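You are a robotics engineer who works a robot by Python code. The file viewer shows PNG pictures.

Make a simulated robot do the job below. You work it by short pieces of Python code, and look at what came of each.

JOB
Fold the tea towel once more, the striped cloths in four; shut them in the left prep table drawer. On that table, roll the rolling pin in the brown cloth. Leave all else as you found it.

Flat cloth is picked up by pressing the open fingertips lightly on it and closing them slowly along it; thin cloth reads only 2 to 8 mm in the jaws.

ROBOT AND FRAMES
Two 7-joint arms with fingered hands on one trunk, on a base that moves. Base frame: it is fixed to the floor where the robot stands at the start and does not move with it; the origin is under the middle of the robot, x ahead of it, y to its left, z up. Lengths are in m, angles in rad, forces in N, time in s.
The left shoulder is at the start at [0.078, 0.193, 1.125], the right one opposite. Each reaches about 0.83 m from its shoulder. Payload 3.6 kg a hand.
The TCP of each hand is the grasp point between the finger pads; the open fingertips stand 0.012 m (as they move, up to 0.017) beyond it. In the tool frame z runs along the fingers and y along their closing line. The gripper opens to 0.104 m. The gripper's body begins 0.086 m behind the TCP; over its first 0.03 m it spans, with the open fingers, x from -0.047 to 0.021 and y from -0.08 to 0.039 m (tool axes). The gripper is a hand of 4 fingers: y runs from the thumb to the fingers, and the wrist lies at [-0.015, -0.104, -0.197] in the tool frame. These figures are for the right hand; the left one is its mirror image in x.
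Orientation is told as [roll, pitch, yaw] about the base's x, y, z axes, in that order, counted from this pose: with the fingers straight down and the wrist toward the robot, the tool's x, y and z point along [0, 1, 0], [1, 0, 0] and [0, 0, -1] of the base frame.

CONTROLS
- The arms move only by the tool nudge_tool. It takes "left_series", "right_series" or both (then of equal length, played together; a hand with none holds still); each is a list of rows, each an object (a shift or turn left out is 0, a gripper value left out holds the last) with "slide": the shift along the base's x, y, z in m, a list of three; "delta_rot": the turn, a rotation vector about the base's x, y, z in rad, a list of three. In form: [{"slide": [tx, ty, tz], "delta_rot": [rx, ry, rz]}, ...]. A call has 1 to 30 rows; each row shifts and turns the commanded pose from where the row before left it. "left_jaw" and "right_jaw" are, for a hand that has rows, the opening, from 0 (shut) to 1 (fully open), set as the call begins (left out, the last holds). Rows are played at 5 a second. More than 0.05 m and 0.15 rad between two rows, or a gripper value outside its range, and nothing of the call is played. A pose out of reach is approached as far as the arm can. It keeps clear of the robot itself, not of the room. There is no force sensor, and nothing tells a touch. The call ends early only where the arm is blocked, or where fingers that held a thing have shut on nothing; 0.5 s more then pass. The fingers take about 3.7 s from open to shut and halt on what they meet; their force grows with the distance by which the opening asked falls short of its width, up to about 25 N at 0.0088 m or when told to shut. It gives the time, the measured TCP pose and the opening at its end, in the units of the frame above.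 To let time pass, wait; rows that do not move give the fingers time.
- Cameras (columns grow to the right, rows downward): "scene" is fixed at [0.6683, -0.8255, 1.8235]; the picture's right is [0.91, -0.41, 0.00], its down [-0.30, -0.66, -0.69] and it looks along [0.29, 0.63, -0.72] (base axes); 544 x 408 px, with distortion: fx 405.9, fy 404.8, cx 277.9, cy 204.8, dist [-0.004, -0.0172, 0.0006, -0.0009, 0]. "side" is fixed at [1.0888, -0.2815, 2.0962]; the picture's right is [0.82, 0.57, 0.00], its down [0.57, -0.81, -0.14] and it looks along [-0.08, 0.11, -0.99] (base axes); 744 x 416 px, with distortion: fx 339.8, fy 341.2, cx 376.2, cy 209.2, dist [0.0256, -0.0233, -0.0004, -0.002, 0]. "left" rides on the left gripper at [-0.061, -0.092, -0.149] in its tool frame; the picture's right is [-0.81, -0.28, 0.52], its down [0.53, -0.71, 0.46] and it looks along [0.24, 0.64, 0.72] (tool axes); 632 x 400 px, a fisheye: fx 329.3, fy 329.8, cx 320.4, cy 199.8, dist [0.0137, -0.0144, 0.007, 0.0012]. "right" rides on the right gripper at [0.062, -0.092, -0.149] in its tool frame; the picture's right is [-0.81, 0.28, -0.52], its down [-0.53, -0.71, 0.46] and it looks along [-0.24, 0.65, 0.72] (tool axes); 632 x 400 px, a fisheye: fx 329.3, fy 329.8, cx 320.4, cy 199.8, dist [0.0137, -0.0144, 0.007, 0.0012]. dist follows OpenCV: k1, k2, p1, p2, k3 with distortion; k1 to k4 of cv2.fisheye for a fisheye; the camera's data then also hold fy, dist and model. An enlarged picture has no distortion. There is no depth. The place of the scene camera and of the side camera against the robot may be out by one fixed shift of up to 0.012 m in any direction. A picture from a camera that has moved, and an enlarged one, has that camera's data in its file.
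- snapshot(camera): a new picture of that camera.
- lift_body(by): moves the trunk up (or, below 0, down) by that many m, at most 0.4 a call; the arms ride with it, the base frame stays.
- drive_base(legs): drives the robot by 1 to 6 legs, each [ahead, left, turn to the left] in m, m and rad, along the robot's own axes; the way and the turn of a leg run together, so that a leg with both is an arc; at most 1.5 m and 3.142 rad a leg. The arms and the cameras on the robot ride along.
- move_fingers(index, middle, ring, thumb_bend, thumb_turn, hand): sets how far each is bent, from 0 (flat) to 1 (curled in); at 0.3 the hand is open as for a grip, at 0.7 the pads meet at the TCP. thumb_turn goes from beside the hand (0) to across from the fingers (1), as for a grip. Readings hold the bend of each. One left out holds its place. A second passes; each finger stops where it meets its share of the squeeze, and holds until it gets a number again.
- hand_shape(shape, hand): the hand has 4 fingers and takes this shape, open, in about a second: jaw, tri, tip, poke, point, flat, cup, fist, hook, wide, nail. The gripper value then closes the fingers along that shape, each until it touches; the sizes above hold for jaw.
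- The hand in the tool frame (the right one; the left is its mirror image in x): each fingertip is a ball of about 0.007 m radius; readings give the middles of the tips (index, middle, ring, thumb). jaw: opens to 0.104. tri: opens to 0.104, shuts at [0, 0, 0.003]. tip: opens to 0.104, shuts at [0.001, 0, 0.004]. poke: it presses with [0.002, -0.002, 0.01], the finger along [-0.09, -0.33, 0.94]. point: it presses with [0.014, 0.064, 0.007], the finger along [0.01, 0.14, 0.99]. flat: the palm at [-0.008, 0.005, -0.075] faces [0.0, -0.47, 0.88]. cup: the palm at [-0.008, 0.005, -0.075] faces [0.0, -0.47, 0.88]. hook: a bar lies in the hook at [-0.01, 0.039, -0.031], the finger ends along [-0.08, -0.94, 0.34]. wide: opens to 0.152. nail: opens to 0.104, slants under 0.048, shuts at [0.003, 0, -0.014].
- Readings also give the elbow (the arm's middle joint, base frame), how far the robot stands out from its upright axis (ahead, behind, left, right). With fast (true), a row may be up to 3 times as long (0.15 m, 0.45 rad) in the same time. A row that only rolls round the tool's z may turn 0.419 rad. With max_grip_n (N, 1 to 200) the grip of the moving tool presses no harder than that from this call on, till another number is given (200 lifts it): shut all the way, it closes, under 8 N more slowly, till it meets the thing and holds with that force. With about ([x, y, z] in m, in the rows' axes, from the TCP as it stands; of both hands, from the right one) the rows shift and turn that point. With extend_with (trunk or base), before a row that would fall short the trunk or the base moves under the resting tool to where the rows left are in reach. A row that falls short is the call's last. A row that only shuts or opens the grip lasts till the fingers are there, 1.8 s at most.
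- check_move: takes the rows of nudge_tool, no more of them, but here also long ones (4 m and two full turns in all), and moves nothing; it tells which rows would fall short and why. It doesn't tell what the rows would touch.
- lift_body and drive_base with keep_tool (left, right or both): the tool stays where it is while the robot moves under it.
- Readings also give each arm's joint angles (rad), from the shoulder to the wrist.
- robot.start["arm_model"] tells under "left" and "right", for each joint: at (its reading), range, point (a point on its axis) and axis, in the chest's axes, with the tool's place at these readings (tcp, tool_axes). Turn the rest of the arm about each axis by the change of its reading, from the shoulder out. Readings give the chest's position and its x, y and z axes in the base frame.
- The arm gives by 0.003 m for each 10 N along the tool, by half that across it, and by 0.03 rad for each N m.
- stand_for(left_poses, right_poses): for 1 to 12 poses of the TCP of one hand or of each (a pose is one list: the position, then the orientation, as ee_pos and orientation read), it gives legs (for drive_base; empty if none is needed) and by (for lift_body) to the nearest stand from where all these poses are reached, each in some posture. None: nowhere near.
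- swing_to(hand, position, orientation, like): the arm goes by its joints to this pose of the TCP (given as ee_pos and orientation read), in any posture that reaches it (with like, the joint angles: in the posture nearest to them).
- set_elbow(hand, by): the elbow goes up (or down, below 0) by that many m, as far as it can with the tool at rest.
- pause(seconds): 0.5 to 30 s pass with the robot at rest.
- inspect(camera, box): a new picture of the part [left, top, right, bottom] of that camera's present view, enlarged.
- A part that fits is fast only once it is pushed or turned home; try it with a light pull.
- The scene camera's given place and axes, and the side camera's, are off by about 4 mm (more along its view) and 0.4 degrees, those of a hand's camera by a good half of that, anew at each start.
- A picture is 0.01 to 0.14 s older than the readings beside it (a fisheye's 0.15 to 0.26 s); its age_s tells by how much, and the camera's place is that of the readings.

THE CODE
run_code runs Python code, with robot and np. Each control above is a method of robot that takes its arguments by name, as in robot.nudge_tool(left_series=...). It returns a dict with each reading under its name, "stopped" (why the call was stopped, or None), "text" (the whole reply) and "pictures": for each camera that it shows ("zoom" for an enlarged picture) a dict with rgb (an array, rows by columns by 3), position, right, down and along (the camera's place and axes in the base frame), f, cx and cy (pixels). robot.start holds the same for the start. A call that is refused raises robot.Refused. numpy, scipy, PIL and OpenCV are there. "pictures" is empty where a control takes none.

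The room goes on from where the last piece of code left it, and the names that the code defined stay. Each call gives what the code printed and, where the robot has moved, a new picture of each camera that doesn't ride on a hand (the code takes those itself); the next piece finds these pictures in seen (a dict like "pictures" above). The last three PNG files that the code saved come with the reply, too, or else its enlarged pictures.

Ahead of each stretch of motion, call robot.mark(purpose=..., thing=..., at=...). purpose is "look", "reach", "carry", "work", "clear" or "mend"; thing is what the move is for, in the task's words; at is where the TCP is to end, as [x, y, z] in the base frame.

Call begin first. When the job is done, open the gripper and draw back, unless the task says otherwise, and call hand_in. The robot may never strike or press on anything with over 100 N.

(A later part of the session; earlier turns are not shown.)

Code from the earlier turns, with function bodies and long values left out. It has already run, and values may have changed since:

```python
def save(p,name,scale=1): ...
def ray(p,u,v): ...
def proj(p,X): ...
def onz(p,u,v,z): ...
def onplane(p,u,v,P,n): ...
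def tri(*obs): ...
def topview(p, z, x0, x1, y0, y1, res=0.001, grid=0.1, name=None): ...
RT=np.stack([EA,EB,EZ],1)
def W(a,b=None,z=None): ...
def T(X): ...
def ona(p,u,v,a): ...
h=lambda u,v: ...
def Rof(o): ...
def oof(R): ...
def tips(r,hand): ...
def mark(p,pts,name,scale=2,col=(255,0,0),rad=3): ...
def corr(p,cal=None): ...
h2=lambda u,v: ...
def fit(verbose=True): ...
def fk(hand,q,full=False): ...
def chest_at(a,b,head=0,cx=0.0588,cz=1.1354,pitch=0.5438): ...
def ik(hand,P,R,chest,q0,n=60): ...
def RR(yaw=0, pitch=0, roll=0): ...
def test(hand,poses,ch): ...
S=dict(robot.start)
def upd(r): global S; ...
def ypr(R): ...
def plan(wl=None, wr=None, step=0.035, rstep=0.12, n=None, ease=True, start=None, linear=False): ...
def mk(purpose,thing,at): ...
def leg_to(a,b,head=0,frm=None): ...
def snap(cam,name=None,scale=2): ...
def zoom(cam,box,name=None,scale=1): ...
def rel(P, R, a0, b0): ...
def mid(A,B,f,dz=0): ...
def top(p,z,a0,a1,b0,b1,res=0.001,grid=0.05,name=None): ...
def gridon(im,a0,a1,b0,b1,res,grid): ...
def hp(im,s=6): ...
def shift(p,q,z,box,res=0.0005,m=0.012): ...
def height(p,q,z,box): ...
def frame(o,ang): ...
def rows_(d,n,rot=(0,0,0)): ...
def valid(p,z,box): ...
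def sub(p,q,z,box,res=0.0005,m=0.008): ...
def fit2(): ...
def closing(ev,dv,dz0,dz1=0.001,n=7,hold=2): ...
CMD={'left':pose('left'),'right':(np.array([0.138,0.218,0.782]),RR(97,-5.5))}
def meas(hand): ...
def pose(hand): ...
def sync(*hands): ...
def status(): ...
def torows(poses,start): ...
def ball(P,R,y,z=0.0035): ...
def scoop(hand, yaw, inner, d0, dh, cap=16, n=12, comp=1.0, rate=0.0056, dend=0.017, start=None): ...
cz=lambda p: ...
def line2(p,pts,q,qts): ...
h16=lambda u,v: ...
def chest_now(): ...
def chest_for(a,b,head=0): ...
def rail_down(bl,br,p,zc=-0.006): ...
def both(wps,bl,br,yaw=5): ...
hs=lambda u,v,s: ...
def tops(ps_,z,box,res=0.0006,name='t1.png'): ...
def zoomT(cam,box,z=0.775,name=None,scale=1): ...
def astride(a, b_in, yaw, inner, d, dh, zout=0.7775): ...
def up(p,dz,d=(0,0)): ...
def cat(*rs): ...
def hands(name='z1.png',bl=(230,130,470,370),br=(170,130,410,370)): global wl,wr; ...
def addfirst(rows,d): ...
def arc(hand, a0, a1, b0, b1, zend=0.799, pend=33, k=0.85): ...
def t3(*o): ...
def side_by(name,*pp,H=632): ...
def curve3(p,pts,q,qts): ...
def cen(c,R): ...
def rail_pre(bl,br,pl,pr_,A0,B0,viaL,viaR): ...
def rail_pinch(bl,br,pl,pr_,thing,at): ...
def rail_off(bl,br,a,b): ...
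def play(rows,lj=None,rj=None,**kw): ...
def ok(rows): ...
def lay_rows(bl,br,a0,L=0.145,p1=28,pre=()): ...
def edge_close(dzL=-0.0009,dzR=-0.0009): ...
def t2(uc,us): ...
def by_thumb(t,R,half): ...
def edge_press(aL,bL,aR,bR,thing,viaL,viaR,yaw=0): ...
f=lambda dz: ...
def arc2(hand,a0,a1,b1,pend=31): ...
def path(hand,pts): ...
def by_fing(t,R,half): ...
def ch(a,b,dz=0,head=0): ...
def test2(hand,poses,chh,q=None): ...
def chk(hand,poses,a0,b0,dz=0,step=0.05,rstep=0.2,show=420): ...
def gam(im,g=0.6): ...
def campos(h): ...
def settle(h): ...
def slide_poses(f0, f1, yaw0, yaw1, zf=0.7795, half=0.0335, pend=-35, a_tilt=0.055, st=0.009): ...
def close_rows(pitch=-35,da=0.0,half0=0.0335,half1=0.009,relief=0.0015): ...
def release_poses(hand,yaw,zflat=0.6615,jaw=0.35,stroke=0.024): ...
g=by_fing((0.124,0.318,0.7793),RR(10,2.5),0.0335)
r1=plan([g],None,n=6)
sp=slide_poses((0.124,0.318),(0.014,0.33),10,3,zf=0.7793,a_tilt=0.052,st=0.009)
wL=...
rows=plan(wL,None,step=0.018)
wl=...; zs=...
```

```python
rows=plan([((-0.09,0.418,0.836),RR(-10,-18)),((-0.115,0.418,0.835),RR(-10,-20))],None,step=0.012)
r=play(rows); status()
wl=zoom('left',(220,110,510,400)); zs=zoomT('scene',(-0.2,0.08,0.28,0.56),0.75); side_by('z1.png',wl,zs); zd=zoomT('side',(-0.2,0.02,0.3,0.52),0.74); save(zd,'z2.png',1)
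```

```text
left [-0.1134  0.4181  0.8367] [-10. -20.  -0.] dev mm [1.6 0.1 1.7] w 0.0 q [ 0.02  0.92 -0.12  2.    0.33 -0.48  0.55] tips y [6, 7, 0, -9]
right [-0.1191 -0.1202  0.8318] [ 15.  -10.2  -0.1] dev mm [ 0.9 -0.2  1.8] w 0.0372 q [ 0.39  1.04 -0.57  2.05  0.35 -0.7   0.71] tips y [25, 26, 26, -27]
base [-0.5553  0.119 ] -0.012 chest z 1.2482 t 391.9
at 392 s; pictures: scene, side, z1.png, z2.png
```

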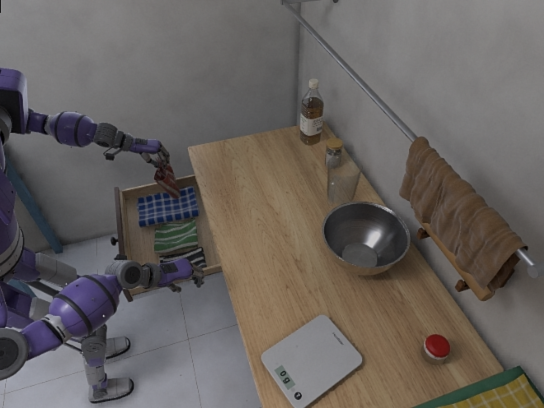

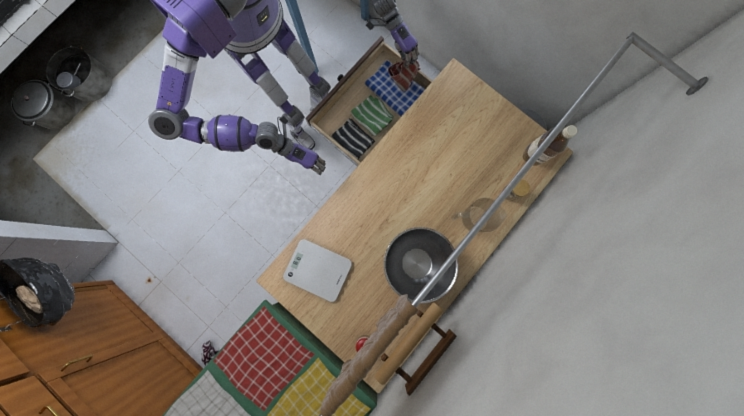

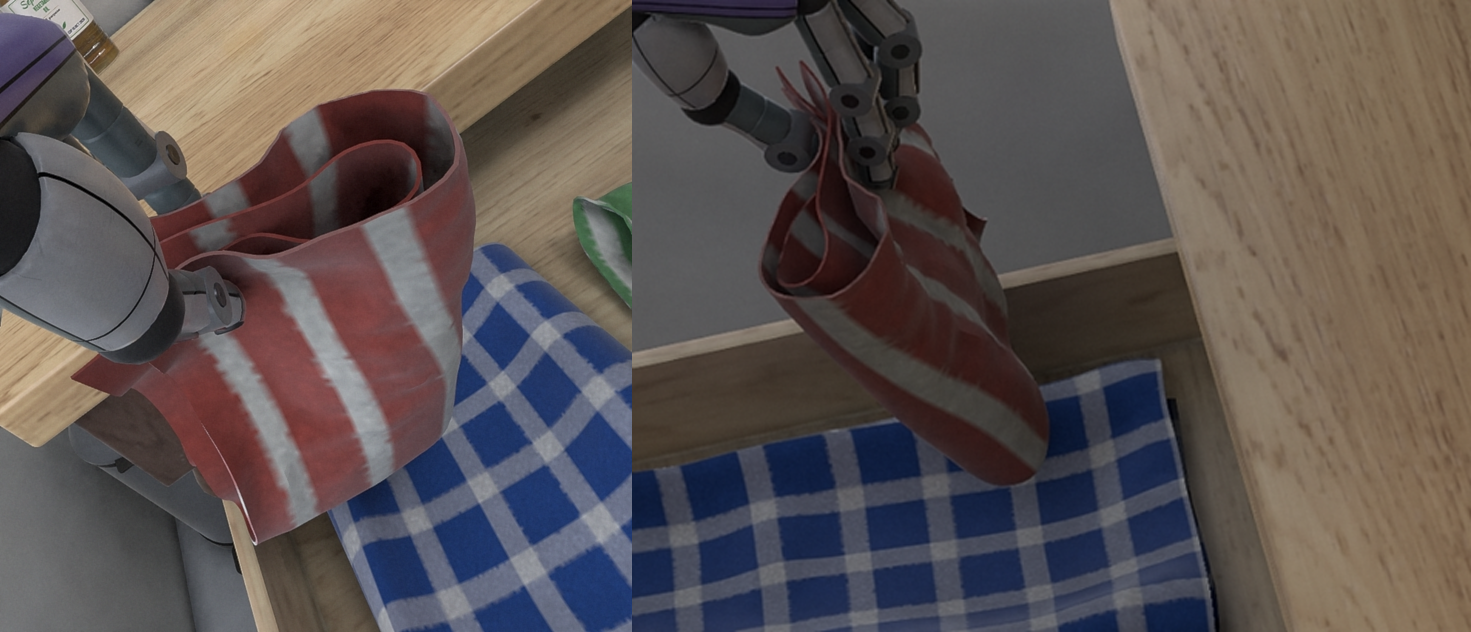

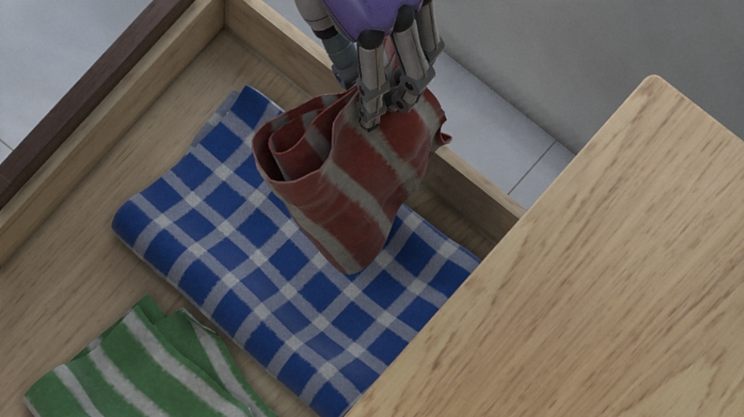

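```python
k=410/632
for p,q in [((1018,483),(355,273)),((986,222),(451,138)),((795,298),(270,182))]:
    X,e=tri((zs,(p[0]-632)*k,p[1]*k),(zd,*q)); print(T(X),e)
for z_ in (0.70,0.72,0.74): print(T(onz(wl,255,543,z_)),T(onz(wl,445,430,z_)))
```

```text
[-0.0853  0.3871  0.6871] [0.0005, 0.0005]
[-0.0775  0.4767  0.7481] [0.0044, 0.0044]
[-0.136   0.3366  0.8402] [0.0093, 0.0093]
[-0.11    0.4903  0.7   ] [-0.1172  0.3905  0.7   ]
[-0.1224  0.4814  0.72  ] [-0.129   0.3898  0.72  ]
[-0.1348  0.4725  0.74  ] [-0.1408  0.3891  0.74  ]
at 392 s; pictures: none, as the robot has not moved
```

```python
wL=[((a_,b_,z_),RR(y,p)) for a_,b_,z_,y,p in [(-0.098,0.392,0.82,-10,-26),(-0.104,0.39,0.797,-11,-31),(-0.128,0.397,0.762,-13,-31),(-0.155,0.408,0.727,-16,-28),(-0.177,0.417,0.698,-18,-24),(-0.186,0.421,0.684,-19,-21)]]
rows=plan(wL,None,step=0.015)
if ok(rows):
    r=play(rows); status()
    wl=zoom('left',(220,110,510,400)); zs=zoomT('scene',(-0.28,0.02,0.26,0.5),0.66); zd=zoomT('side',(-0.28,0.02,0.26,0.5),0.66); side_by('z1.png',wl,zs)
    tops([zs,zd],0.667,(-0.3,0.03,0.25,0.52),0.0005,'t1.png')
```

```text
left [-0.1846  0.4214  0.6852] [-19. -21.  -0.] dev mm [1.4 0.4 1.2] w 0.0 q [ 0.01  0.81 -0.37  1.52  0.15  0.09  0.51] tips y [6, 5, 0, -9]
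right [-0.1192 -0.1202  0.8318] [ 15.  -10.2  -0.1] dev mm [ 0.8 -0.2  1.8] w 0.0372 q [ 0.39  1.04 -0.57  2.05  0.35 -0.7   0.71] tips y [25, 26, 26, -27]
base [-0.5553  0.119 ] -0.012 chest z 1.2482 t 396.3
at 396 s; pictures: scene, side, z1.png, t1.png
```

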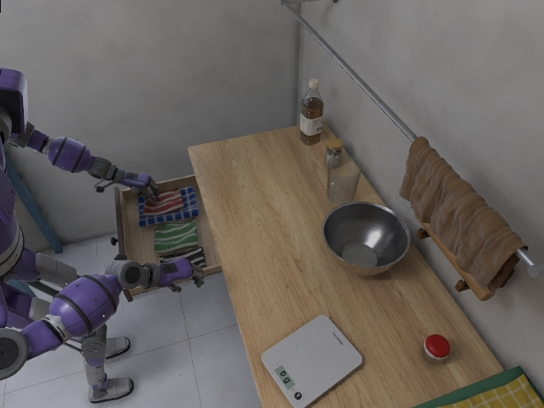

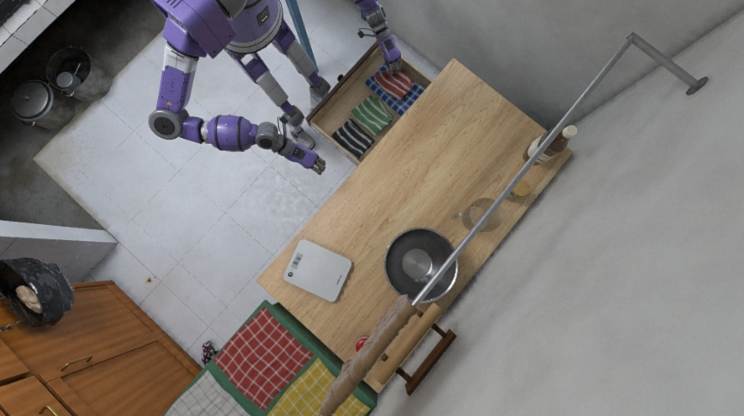

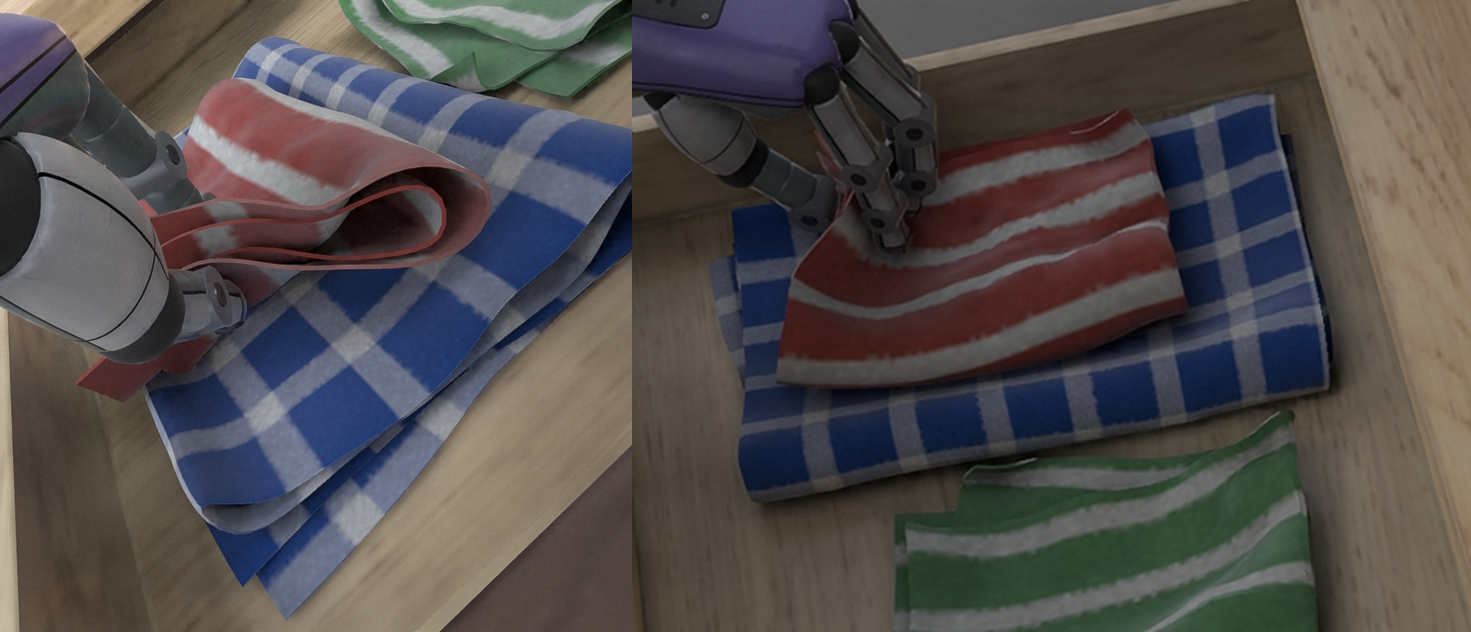

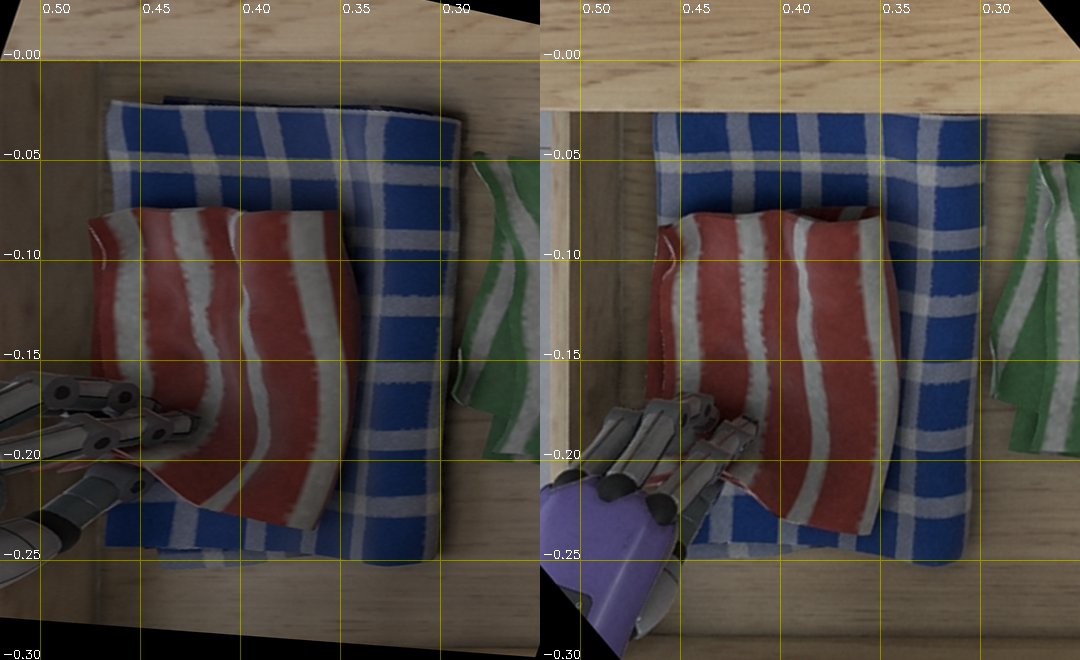

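```python
rp=release_poses('left',-17,zflat=0.670,jaw=0.3,stroke=0.03)
rp=rp[:6]+[by_fing(P+RT.T@R@np.array([0,0.0231,0.004]),RR(-17,p),0.0231) for (P,R),p in zip(rp[6:],(2,4,6,7,7))]
print(rp[-1][0])
r2=plan([up(rp[-1],0.035),((-0.255,0.42,0.785),RR(-30,5,8))],None,start={'left':rp[-1]},step=0.028)
rows={'left':torows(rp,pose('left'))+r2['left']}
if ok(rows):
    mk('clear','red striped cloth',(-0.255,0.42,0.785))
    r=play(rows,lj=0.3); status()
    wl=zoom('left',(230,60,570,400)); zs=zoomT('scene',(-0.28,0.02,0.0,0.5),0.66); zd=zoomT('side',(-0.28,0.02,0.0,0.5),0.66); side_by('z1.png',wl,zs)
    tops([zs,zd],0.662,(-0.3,0.03,0.0,0.52),0.00058,'t1.png')
```

```text
[-0.23    0.4342  0.6768]
left [-0.2537  0.4197  0.7869] [-30.3   5.1   8.2] dev mm [ 1.3 -0.3  1.9] w 0.0304 q [ 0.07  1.39 -0.61  2.18  0.24 -0.57  0.71] tips y [23, 24, 23, -24]
right [-0.1192 -0.1202  0.8318] [ 15.  -10.2  -0.1] dev mm [ 0.8 -0.2  1.8] w 0.0372 q [ 0.39  1.04 -0.57  2.06  0.35 -0.7   0.71] tips y [25, 26, 26, -27]
base [-0.5553  0.119 ] -0.012 chest z 1.2482 t 400.2
at 400 s; pictures: scene, side, z1.png, t1.png
```

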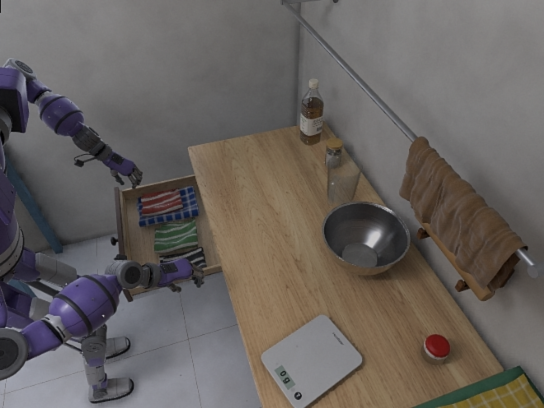

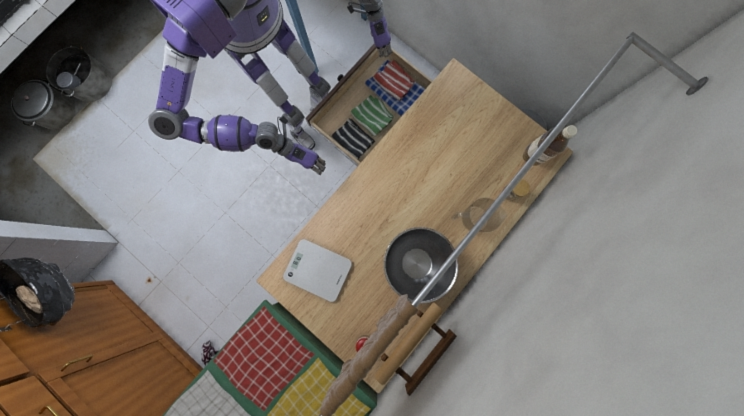

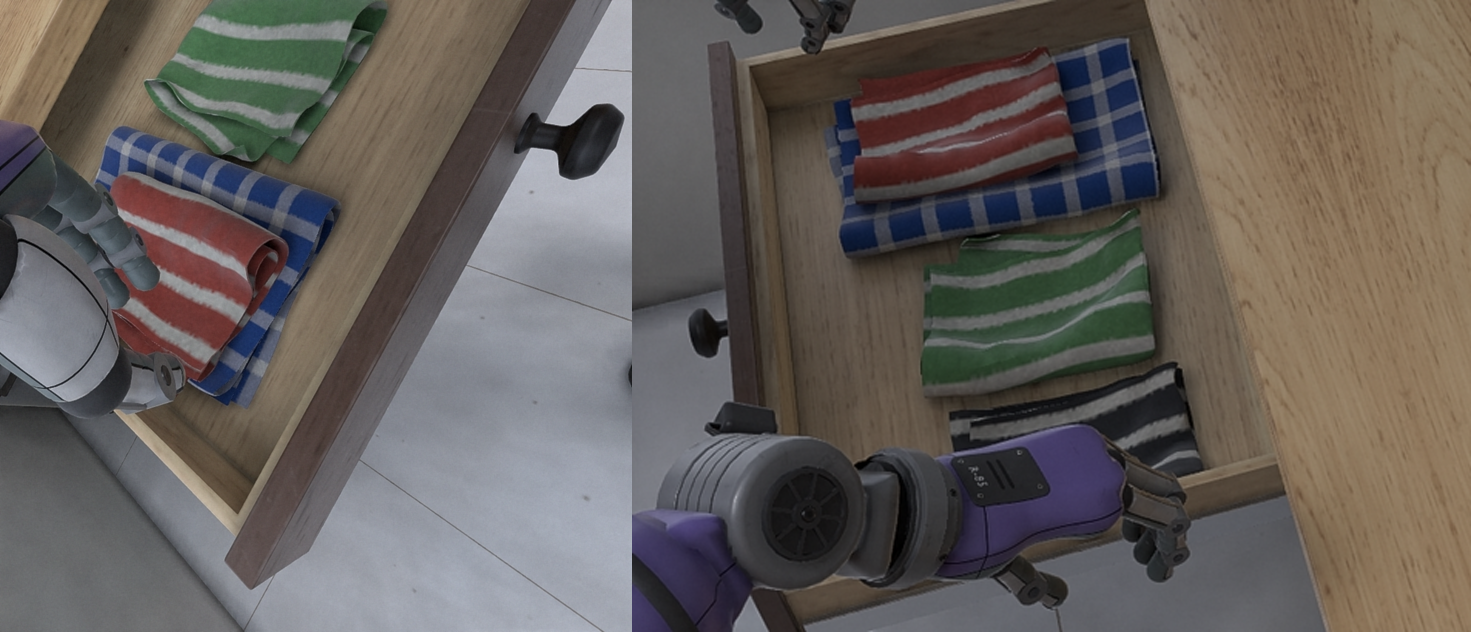

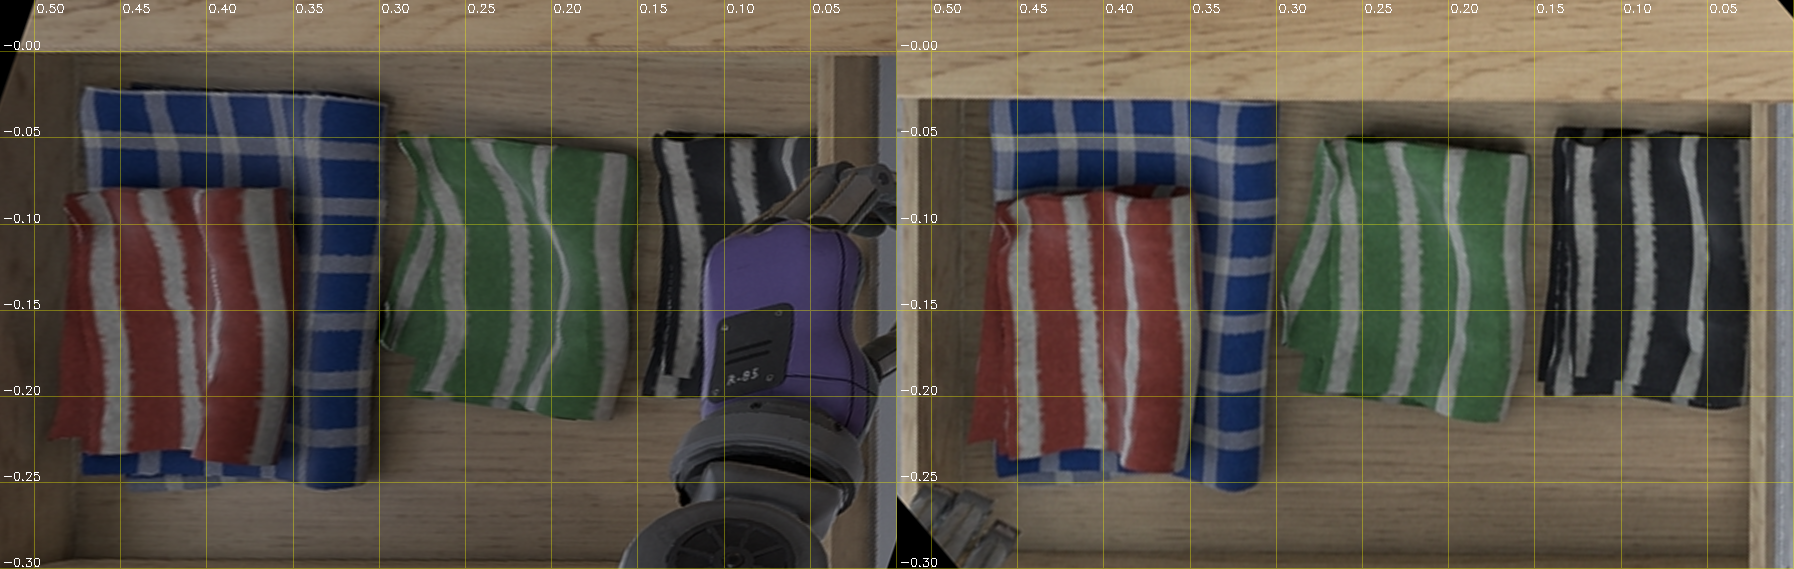

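```python
wL=[((-0.30,0.35,0.78),RR(-65,2,42)),((-0.362,0.2485,0.752),RR(-90,0,80))]
rows=plan(wL,None,step=0.03)
if ok(rows):
    mk('reach','left prep table drawer',(-0.34,0.2485,0.676))
    r=play(rows,lj=0.55); status()
    if not r['stopped']:
        r=upd(robot.lift_body(by=-0.076)); sync(); status()
    wl=zoom('left',(230,130,470,370)); zd=zoomT('side',(-0.45,-0.25,0.15,0.38),0.68); side_by('z1.png',gam(wl['rgb']),zd)
```

```text
left [-0.3605  0.2485  0.7533] [-90.1   0.   80. ] dev mm [ 1.5 -0.   1.3] w 0.0558 q [-0.14  0.82 -1.01  1.69 -2.37 -0.86  1.11] tips y [36, 35, 36, -37]
right [-0.1191 -0.1201  0.8318] [ 15.  -10.2  -0.1] dev mm [ 0.9 -0.1  1.8] w 0.0372 q [ 0.39  1.04 -0.57  2.06  0.35 -0.7   0.71] tips y [25, 26, 26, -27]
base [-0.5553  0.119 ] -0.012 chest z 1.248 t 404.1
left [-0.3607  0.2491  0.6777] [-90.    0.1  79.9] dev mm [0. 0. 0.] w 0.0558 q [ 0.08  0.87 -1.21  1.7  -2.24 -0.97  1.  ] tips y [36, 35, 36, -37]
right [-0.1189 -0.1202  0.7564] [ 15.  -10.1  -0.1] dev mm [0. 0. 0.] w 0.0372 q [ 0.32  0.94 -0.31  2.14  0.4  -0.77  0.53] tips y [25, 26, 26, -27]
base [-0.5553  0.119 ] -0.012 chest z 1.1687 t 405.6
at 406 s; pictures: scene, side, z1.png
```

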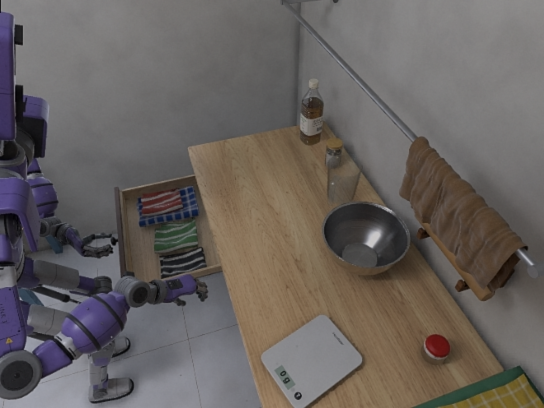

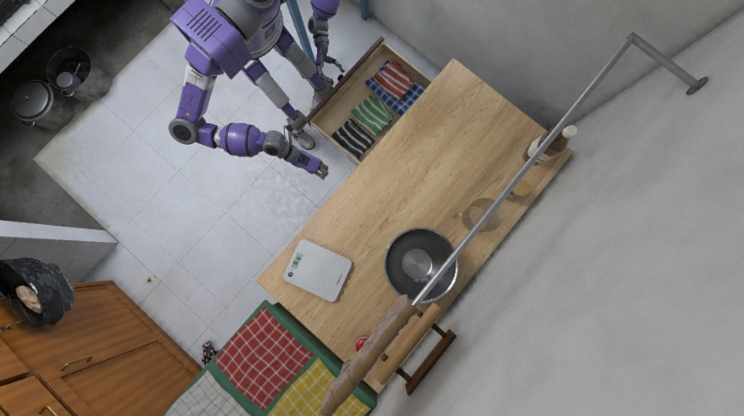

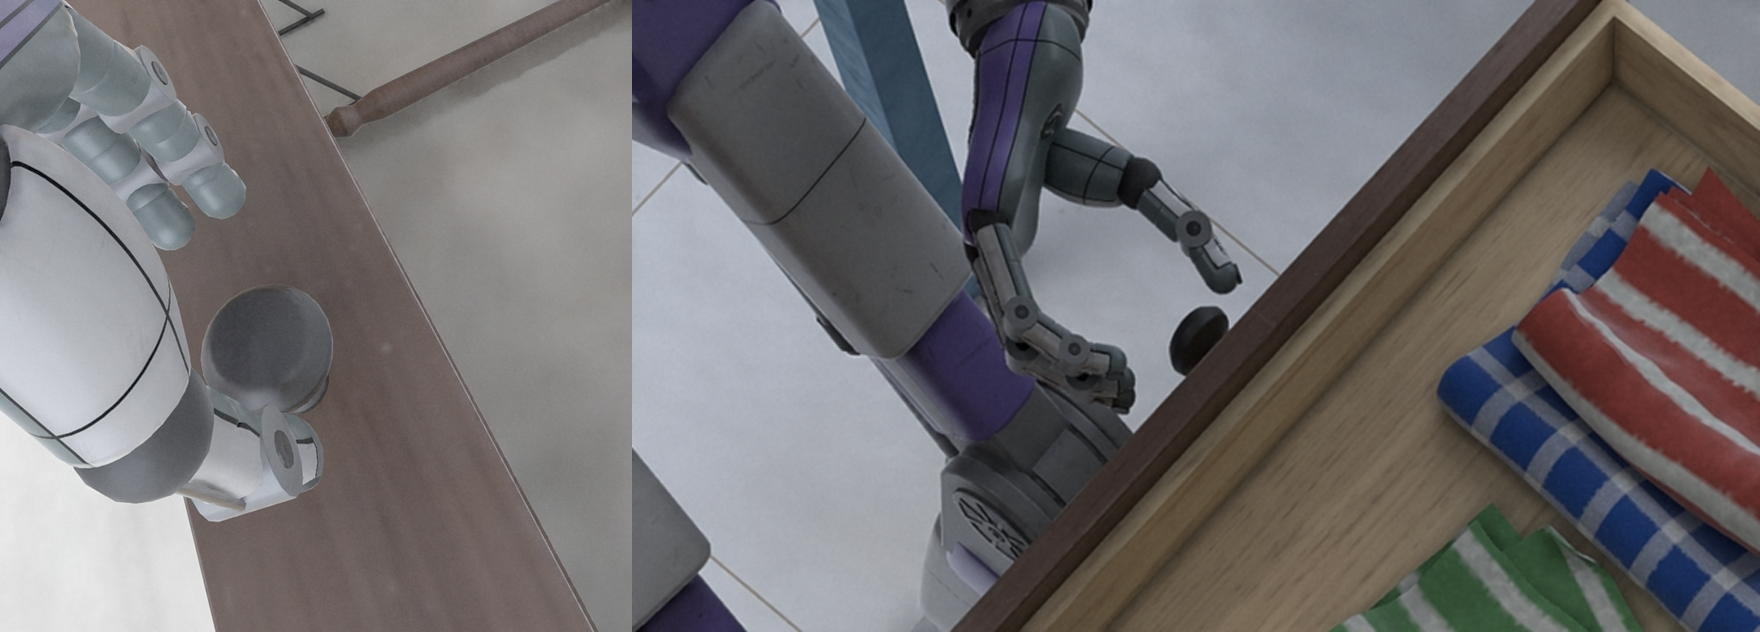

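```python
P,R=pose('left')
rl=rows_((0.018,0,-0.002),2)+rows_((0.021,0,0),3)+rows_((0.013,0,0),1)+rows_((0.28,0,0),14)+rows_((0.024,0,0),2)+rows_((0.007,0,0),1)
print(P[0]+0.363)
fin=rows_((0.03,0,0),5)
if ok({'left':rl+fin}):
    mk('work','left prep table drawer',(0.02,0.2485,0.676))
    r=play({'left':rl}); status()
    wl=zoom('left',(230,130,470,370)); wr=zoom('right',(0,100,260,360)); side_by('z1.png',gam(wl['rgb']),gam(wr['rgb']))
```

```text
0.0023162237227178917
left [-0.0058  0.2488  0.675 ] [-91.1   0.   80.1] dev mm [-8.1 -0.2 -0.7] w 0.0577 q [ 0.93  0.66 -1.29  1.23 -2.22 -0.56  1.58] tips y [36, 36, 37, -37]
right [-0.1202 -0.1195  0.7563] [ 15.  -10.3  -0.1] dev mm [-1.3  0.8 -0.1] w 0.0372 q [ 0.31  0.94 -0.31  2.13  0.39 -0.77  0.53] tips y [25, 26, 26, -27]
base [-0.5553  0.119 ] -0.011 chest z 1.1689 t 410.6
at 411 s; pictures: scene, side, z1.png
```

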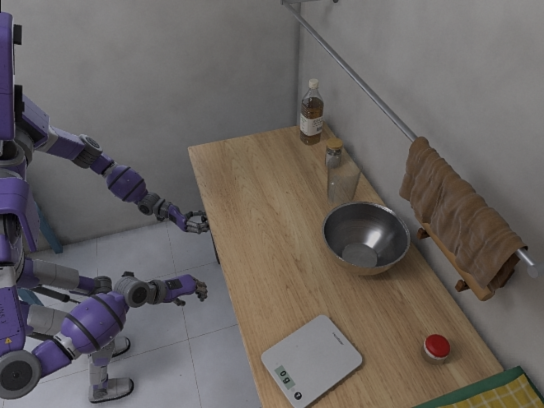

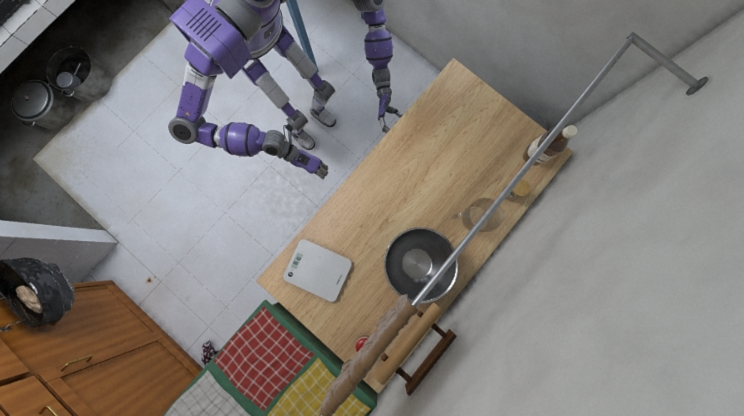

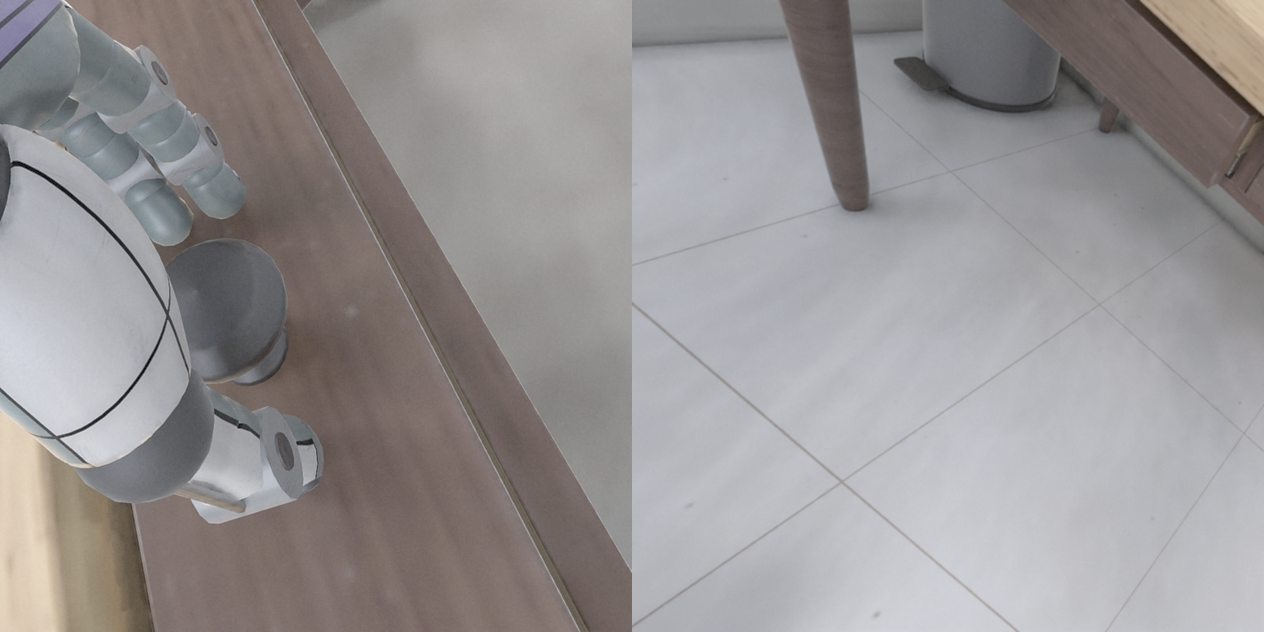

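```python
r=play({'left':rows_((0.024,0,0),3)+rows_((0.007,0,0),2)}); status()
wl=zoom('left',(230,130,470,370)); wr=zoom('right',(170,90,290,210)); side_by('z1.png',gam(wl['rgb']),gam(wr['rgb']))
```

```text
!! 
left [0.0202 0.2475 0.6748] [-91.5  -0.1  80.3] dev mm [0. 0. 0.] w 0.057 q [ 1.01  0.61 -1.35  1.12 -2.26 -0.58  1.68] tips y [36, 36, 37, -37]
right [-0.1211 -0.1195  0.7567] [ 15.  -10.4  -0.1] dev mm [-2.2  0.8  0.3] w 0.0372 q [ 0.31  0.94 -0.31  2.13  0.39 -0.77  0.53] tips y [25, 26, 26, -27]
base [-0.5555  0.1191] -0.011 chest z 1.1689 t 411.9
at 412 s; pictures: scene, side, z1.png
```

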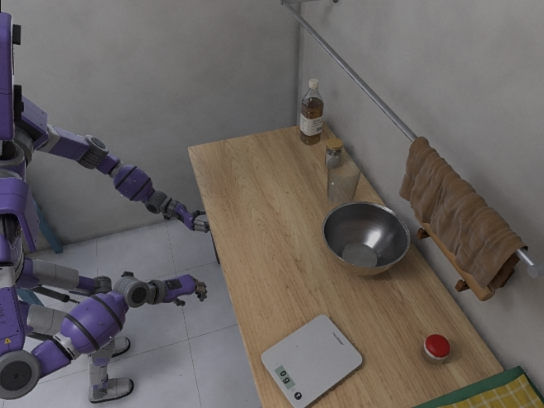

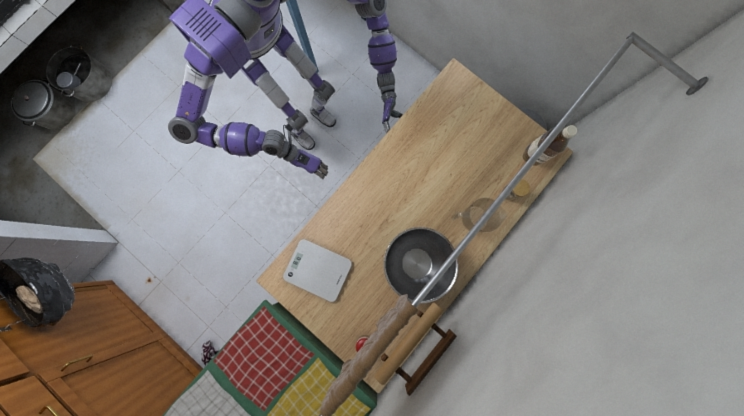

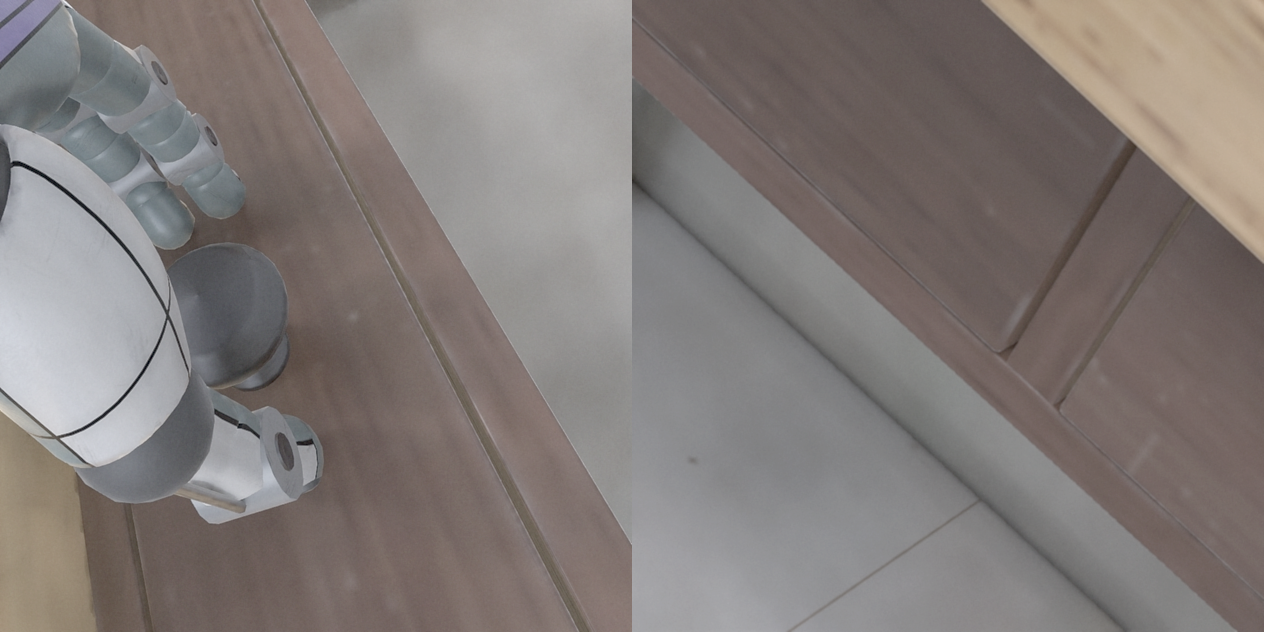

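```python
CMD['left']=(np.array([0.0333,0.2491,0.6757]),RR(-90,0.1,79.9))
mk('clear','left prep table drawer',(-0.07,0.25,0.68))
r=play({'left':rows_((-0.015,0,0),1)+rows_((-0.07,0,0),3)+rows_((-0.015,0,0.003),1)}); status()
a=zoom('scene',(450,215,544,310)); b=zoom('scene',(385,130,470,215)); side_by('z1.png',gam(a['rgb'],0.75),gam(b['rgb'],0.75),H=700)
c=zoom('side',(300,280,470,416)); save(c,'z2.png',2); print(a['rgb'].shape,b['rgb'].shape,c['rgb'].shape); BA,BB,BC=a,b,c
```

```text
left [-0.0663  0.2482  0.6785] [-90.    0.1  79.9] dev mm [ 0.4 -0.9 -0.2] w 0.058 q [ 0.72  0.74 -1.16  1.46 -2.16 -0.52  1.38] tips y [36, 36, 37, -37]
right [-0.1193 -0.1199  0.7556] [ 15.  -10.2  -0.1] dev mm [-0.4  0.4 -0.8] w 0.0372 q [ 0.31  0.94 -0.31  2.13  0.39 -0.77  0.53] tips y [25, 26, 26, -27]
base [-0.5553  0.119 ] -0.012 chest z 1.1688 t 413.4
(410, 544, 3) (410, 544, 3) (417, 744, 3)
at 413 s; pictures: scene, side, z1.png, z2.png
```

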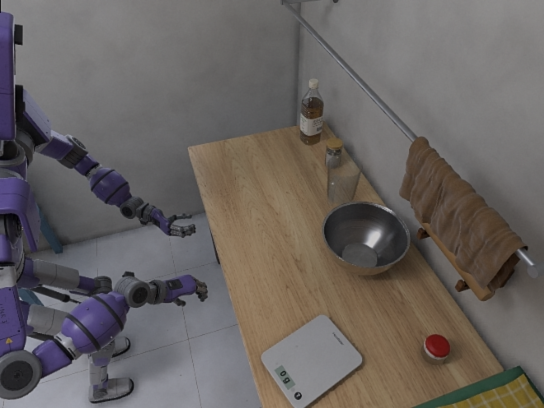

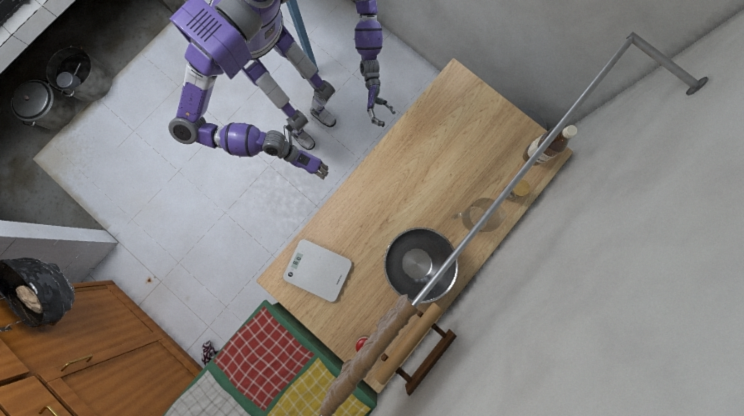

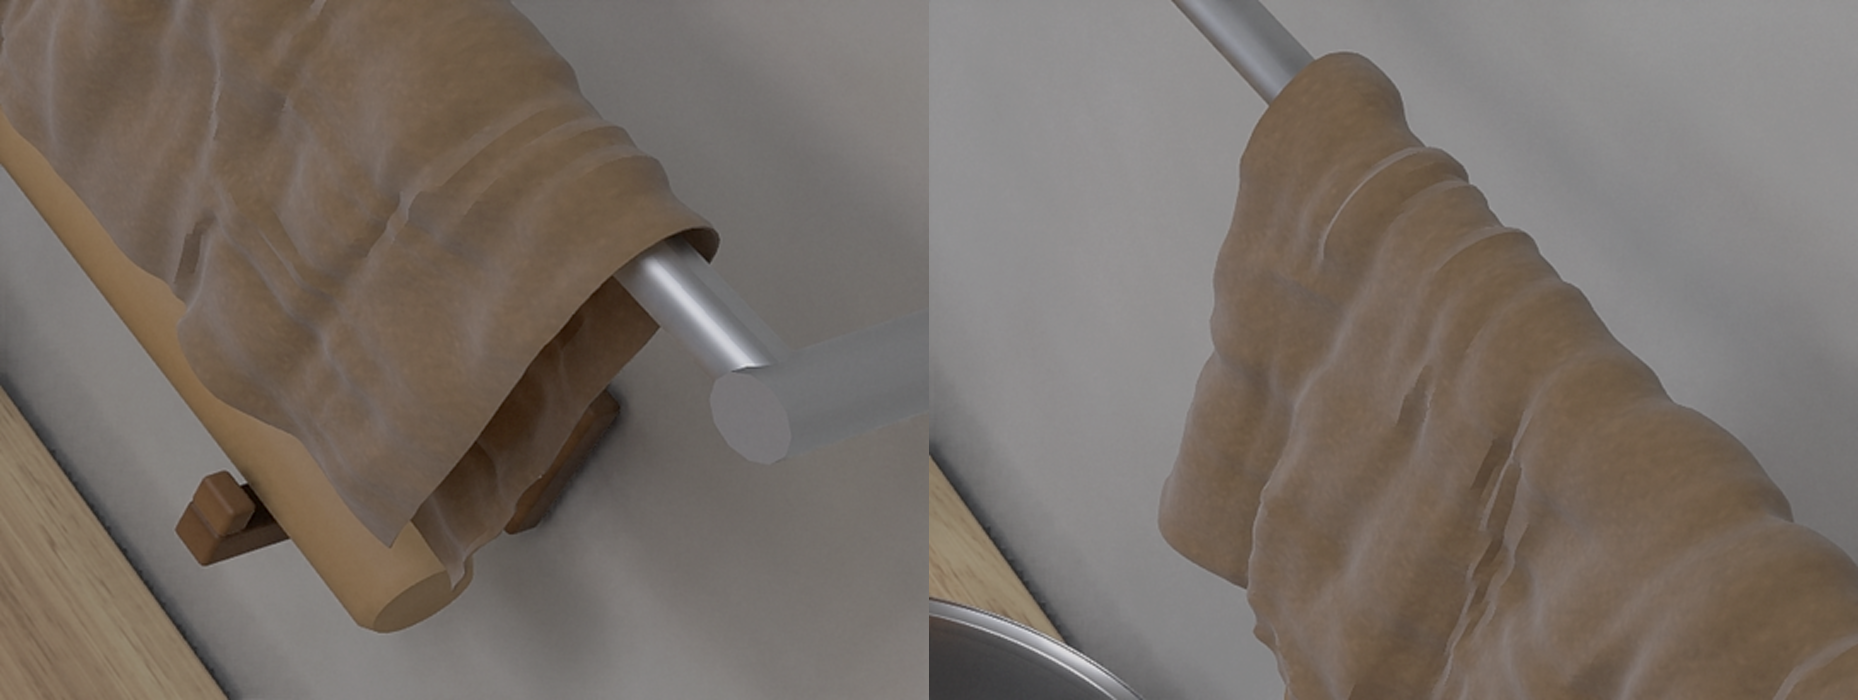

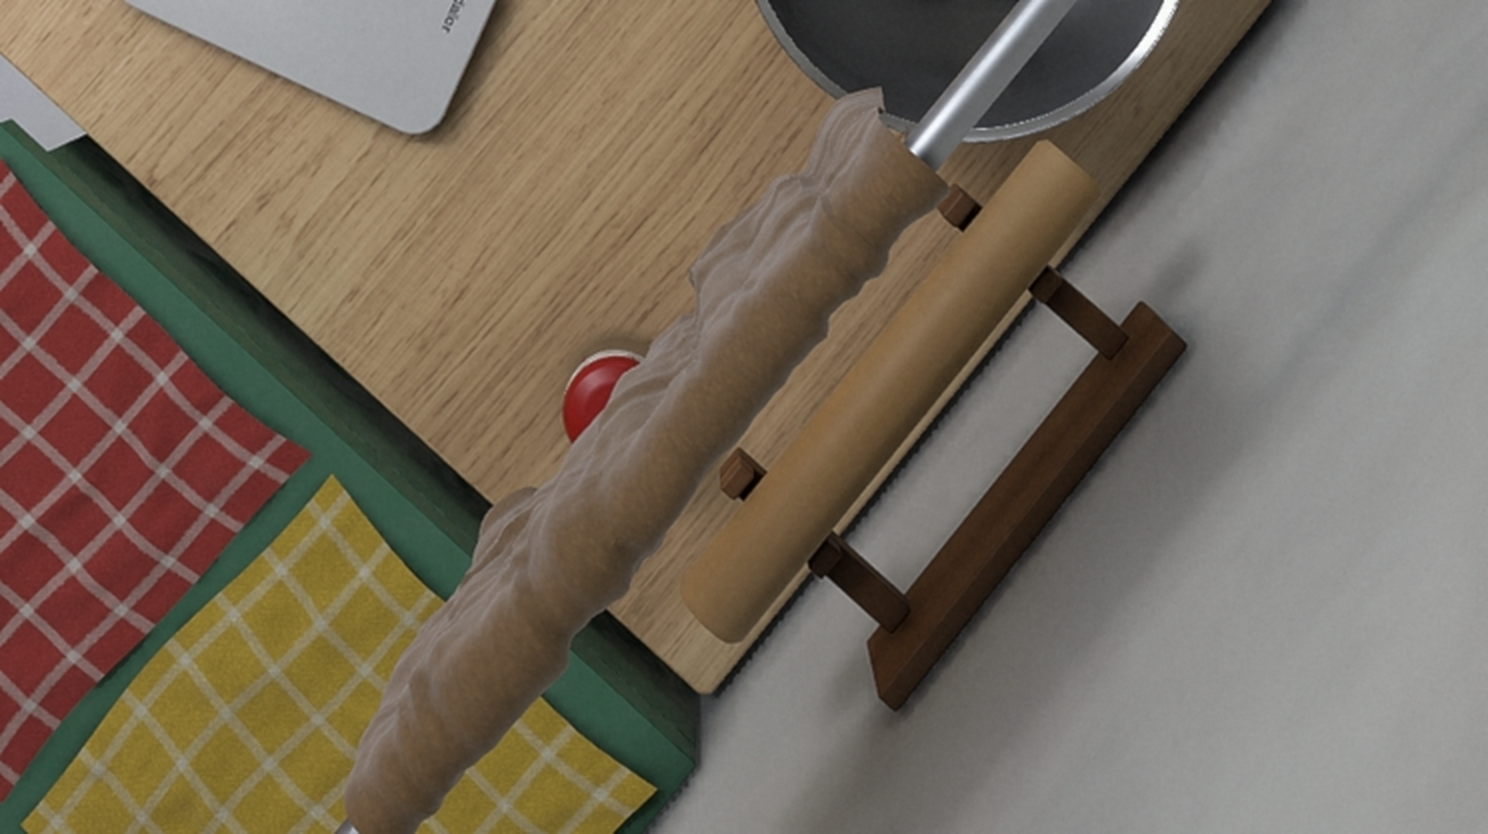

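```python
EB=RT[:,1]; s=700/410
def onb(p,u,v,b): return T(onplane(p,u,v,W(0,b,0),EB))
print('front edge'); 
for uv in [(700,228),(650,243),(600,283),(530,360),(470,445),(415,510),(390,547)]: print(np.round(onb(BA,*hs(*uv,s),-0.565),3),np.round(onb(BA,*hs(*uv,s),-0.55),3))
print('back edge')
for uv in [(718,245),(660,325),(590,405),(540,480),(490,540),(455,588)]: print(np.round(onb(BA,*hs(*uv,s),-0.565),3),np.round(onb(BA,*hs(*uv,s),-0.55),3))
ps=snap('scene'); pd=snap('side')
X,e=tri((BB,*hs(1160-929,522,s)),(BC,*h2(880,88))); print('left corner',T(X),e)
a=zoom('scene',(400,340,544,408)); b=zoom('side',(200,280,400,416)); 
print('patch corner',T(tri((ps,518,367),(pd,377,382))[0]))
for z_ in (0.75,0.8,0.85): print(z_,T(onz(pd,265,301,z_)),T(onz(pd,165,415,z_)),T(onz(pd,377,382,z_)))
for z_ in (0,0.9): print('cabinet',z_,T(onz(pd,112,281,z_)),T(onz(pd,205,372,z_)),T(onz(pd,70,285,z_)),T(onz(pd,115,243,z_)),T(onz(pd,0,222,z_)))
```

```text
front edge
[ 0.42  -0.565  1.317] [ 0.449 -0.55   1.287]
[ 0.407 -0.565  1.317] [ 0.435 -0.55   1.287]
[ 0.399 -0.565  1.307] [ 0.427 -0.55   1.276]
[ 0.393 -0.565  1.281] [ 0.421 -0.55   1.249]
[ 0.391 -0.565  1.249] [ 0.419 -0.55   1.215]
[ 0.387 -0.565  1.224] [ 0.415 -0.55   1.188]
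[ 0.387 -0.565  1.208] [ 0.415 -0.55   1.171]
back edge
[ 0.43  -0.565  1.307] [ 0.46  -0.55   1.276]
[ 0.43  -0.565  1.278] [ 0.46  -0.55   1.245]
[ 0.425 -0.565  1.249] [ 0.455 -0.55   1.215]
[ 0.426 -0.565  1.218] [ 0.456 -0.55   1.181]
[ 0.423 -0.565  1.193] [ 0.453 -0.55   1.155]
[ 0.423 -0.565  1.171] [ 0.452 -0.55   1.132]
left corner [ 0.4107 -0.2585  1.1534] [0.001, 0.001]
patch corner [ 0.5961 -0.5978  0.8053]
0.75 [ 0.0653 -0.6435  0.75  ] [ 0.0633 -1.1796  0.75  ] [ 0.5845 -0.5879  0.75  ]
0.8 [ 0.0731 -0.6282  0.8   ] [ 0.0712 -1.1444  0.8   ] [ 0.5731 -0.5746  0.8   ]
0.85 [ 0.081  -0.6128  0.85  ] [ 0.0791 -1.1092  0.85  ] [ 0.5618 -0.5613  0.85  ]
cabinet 0 [-0.8306 -1.3794  0.    ] [-0.0444 -1.3911  0.    ] [-1.0066 -1.561   0.    ] [-0.9808 -1.2095  0.    ] [-1.6256 -1.5914  0.    ]
cabinet 0.9 [-0.3557 -0.8865  0.9   ] [ 0.0935 -0.8932  0.9   ] [-0.4563 -0.9902  0.9   ] [-0.4415 -0.7894  0.9   ] [-0.8099 -1.0076  0.9   ]
at 413 s; pictures: 715_zoom.png, 716_zoom.png
```

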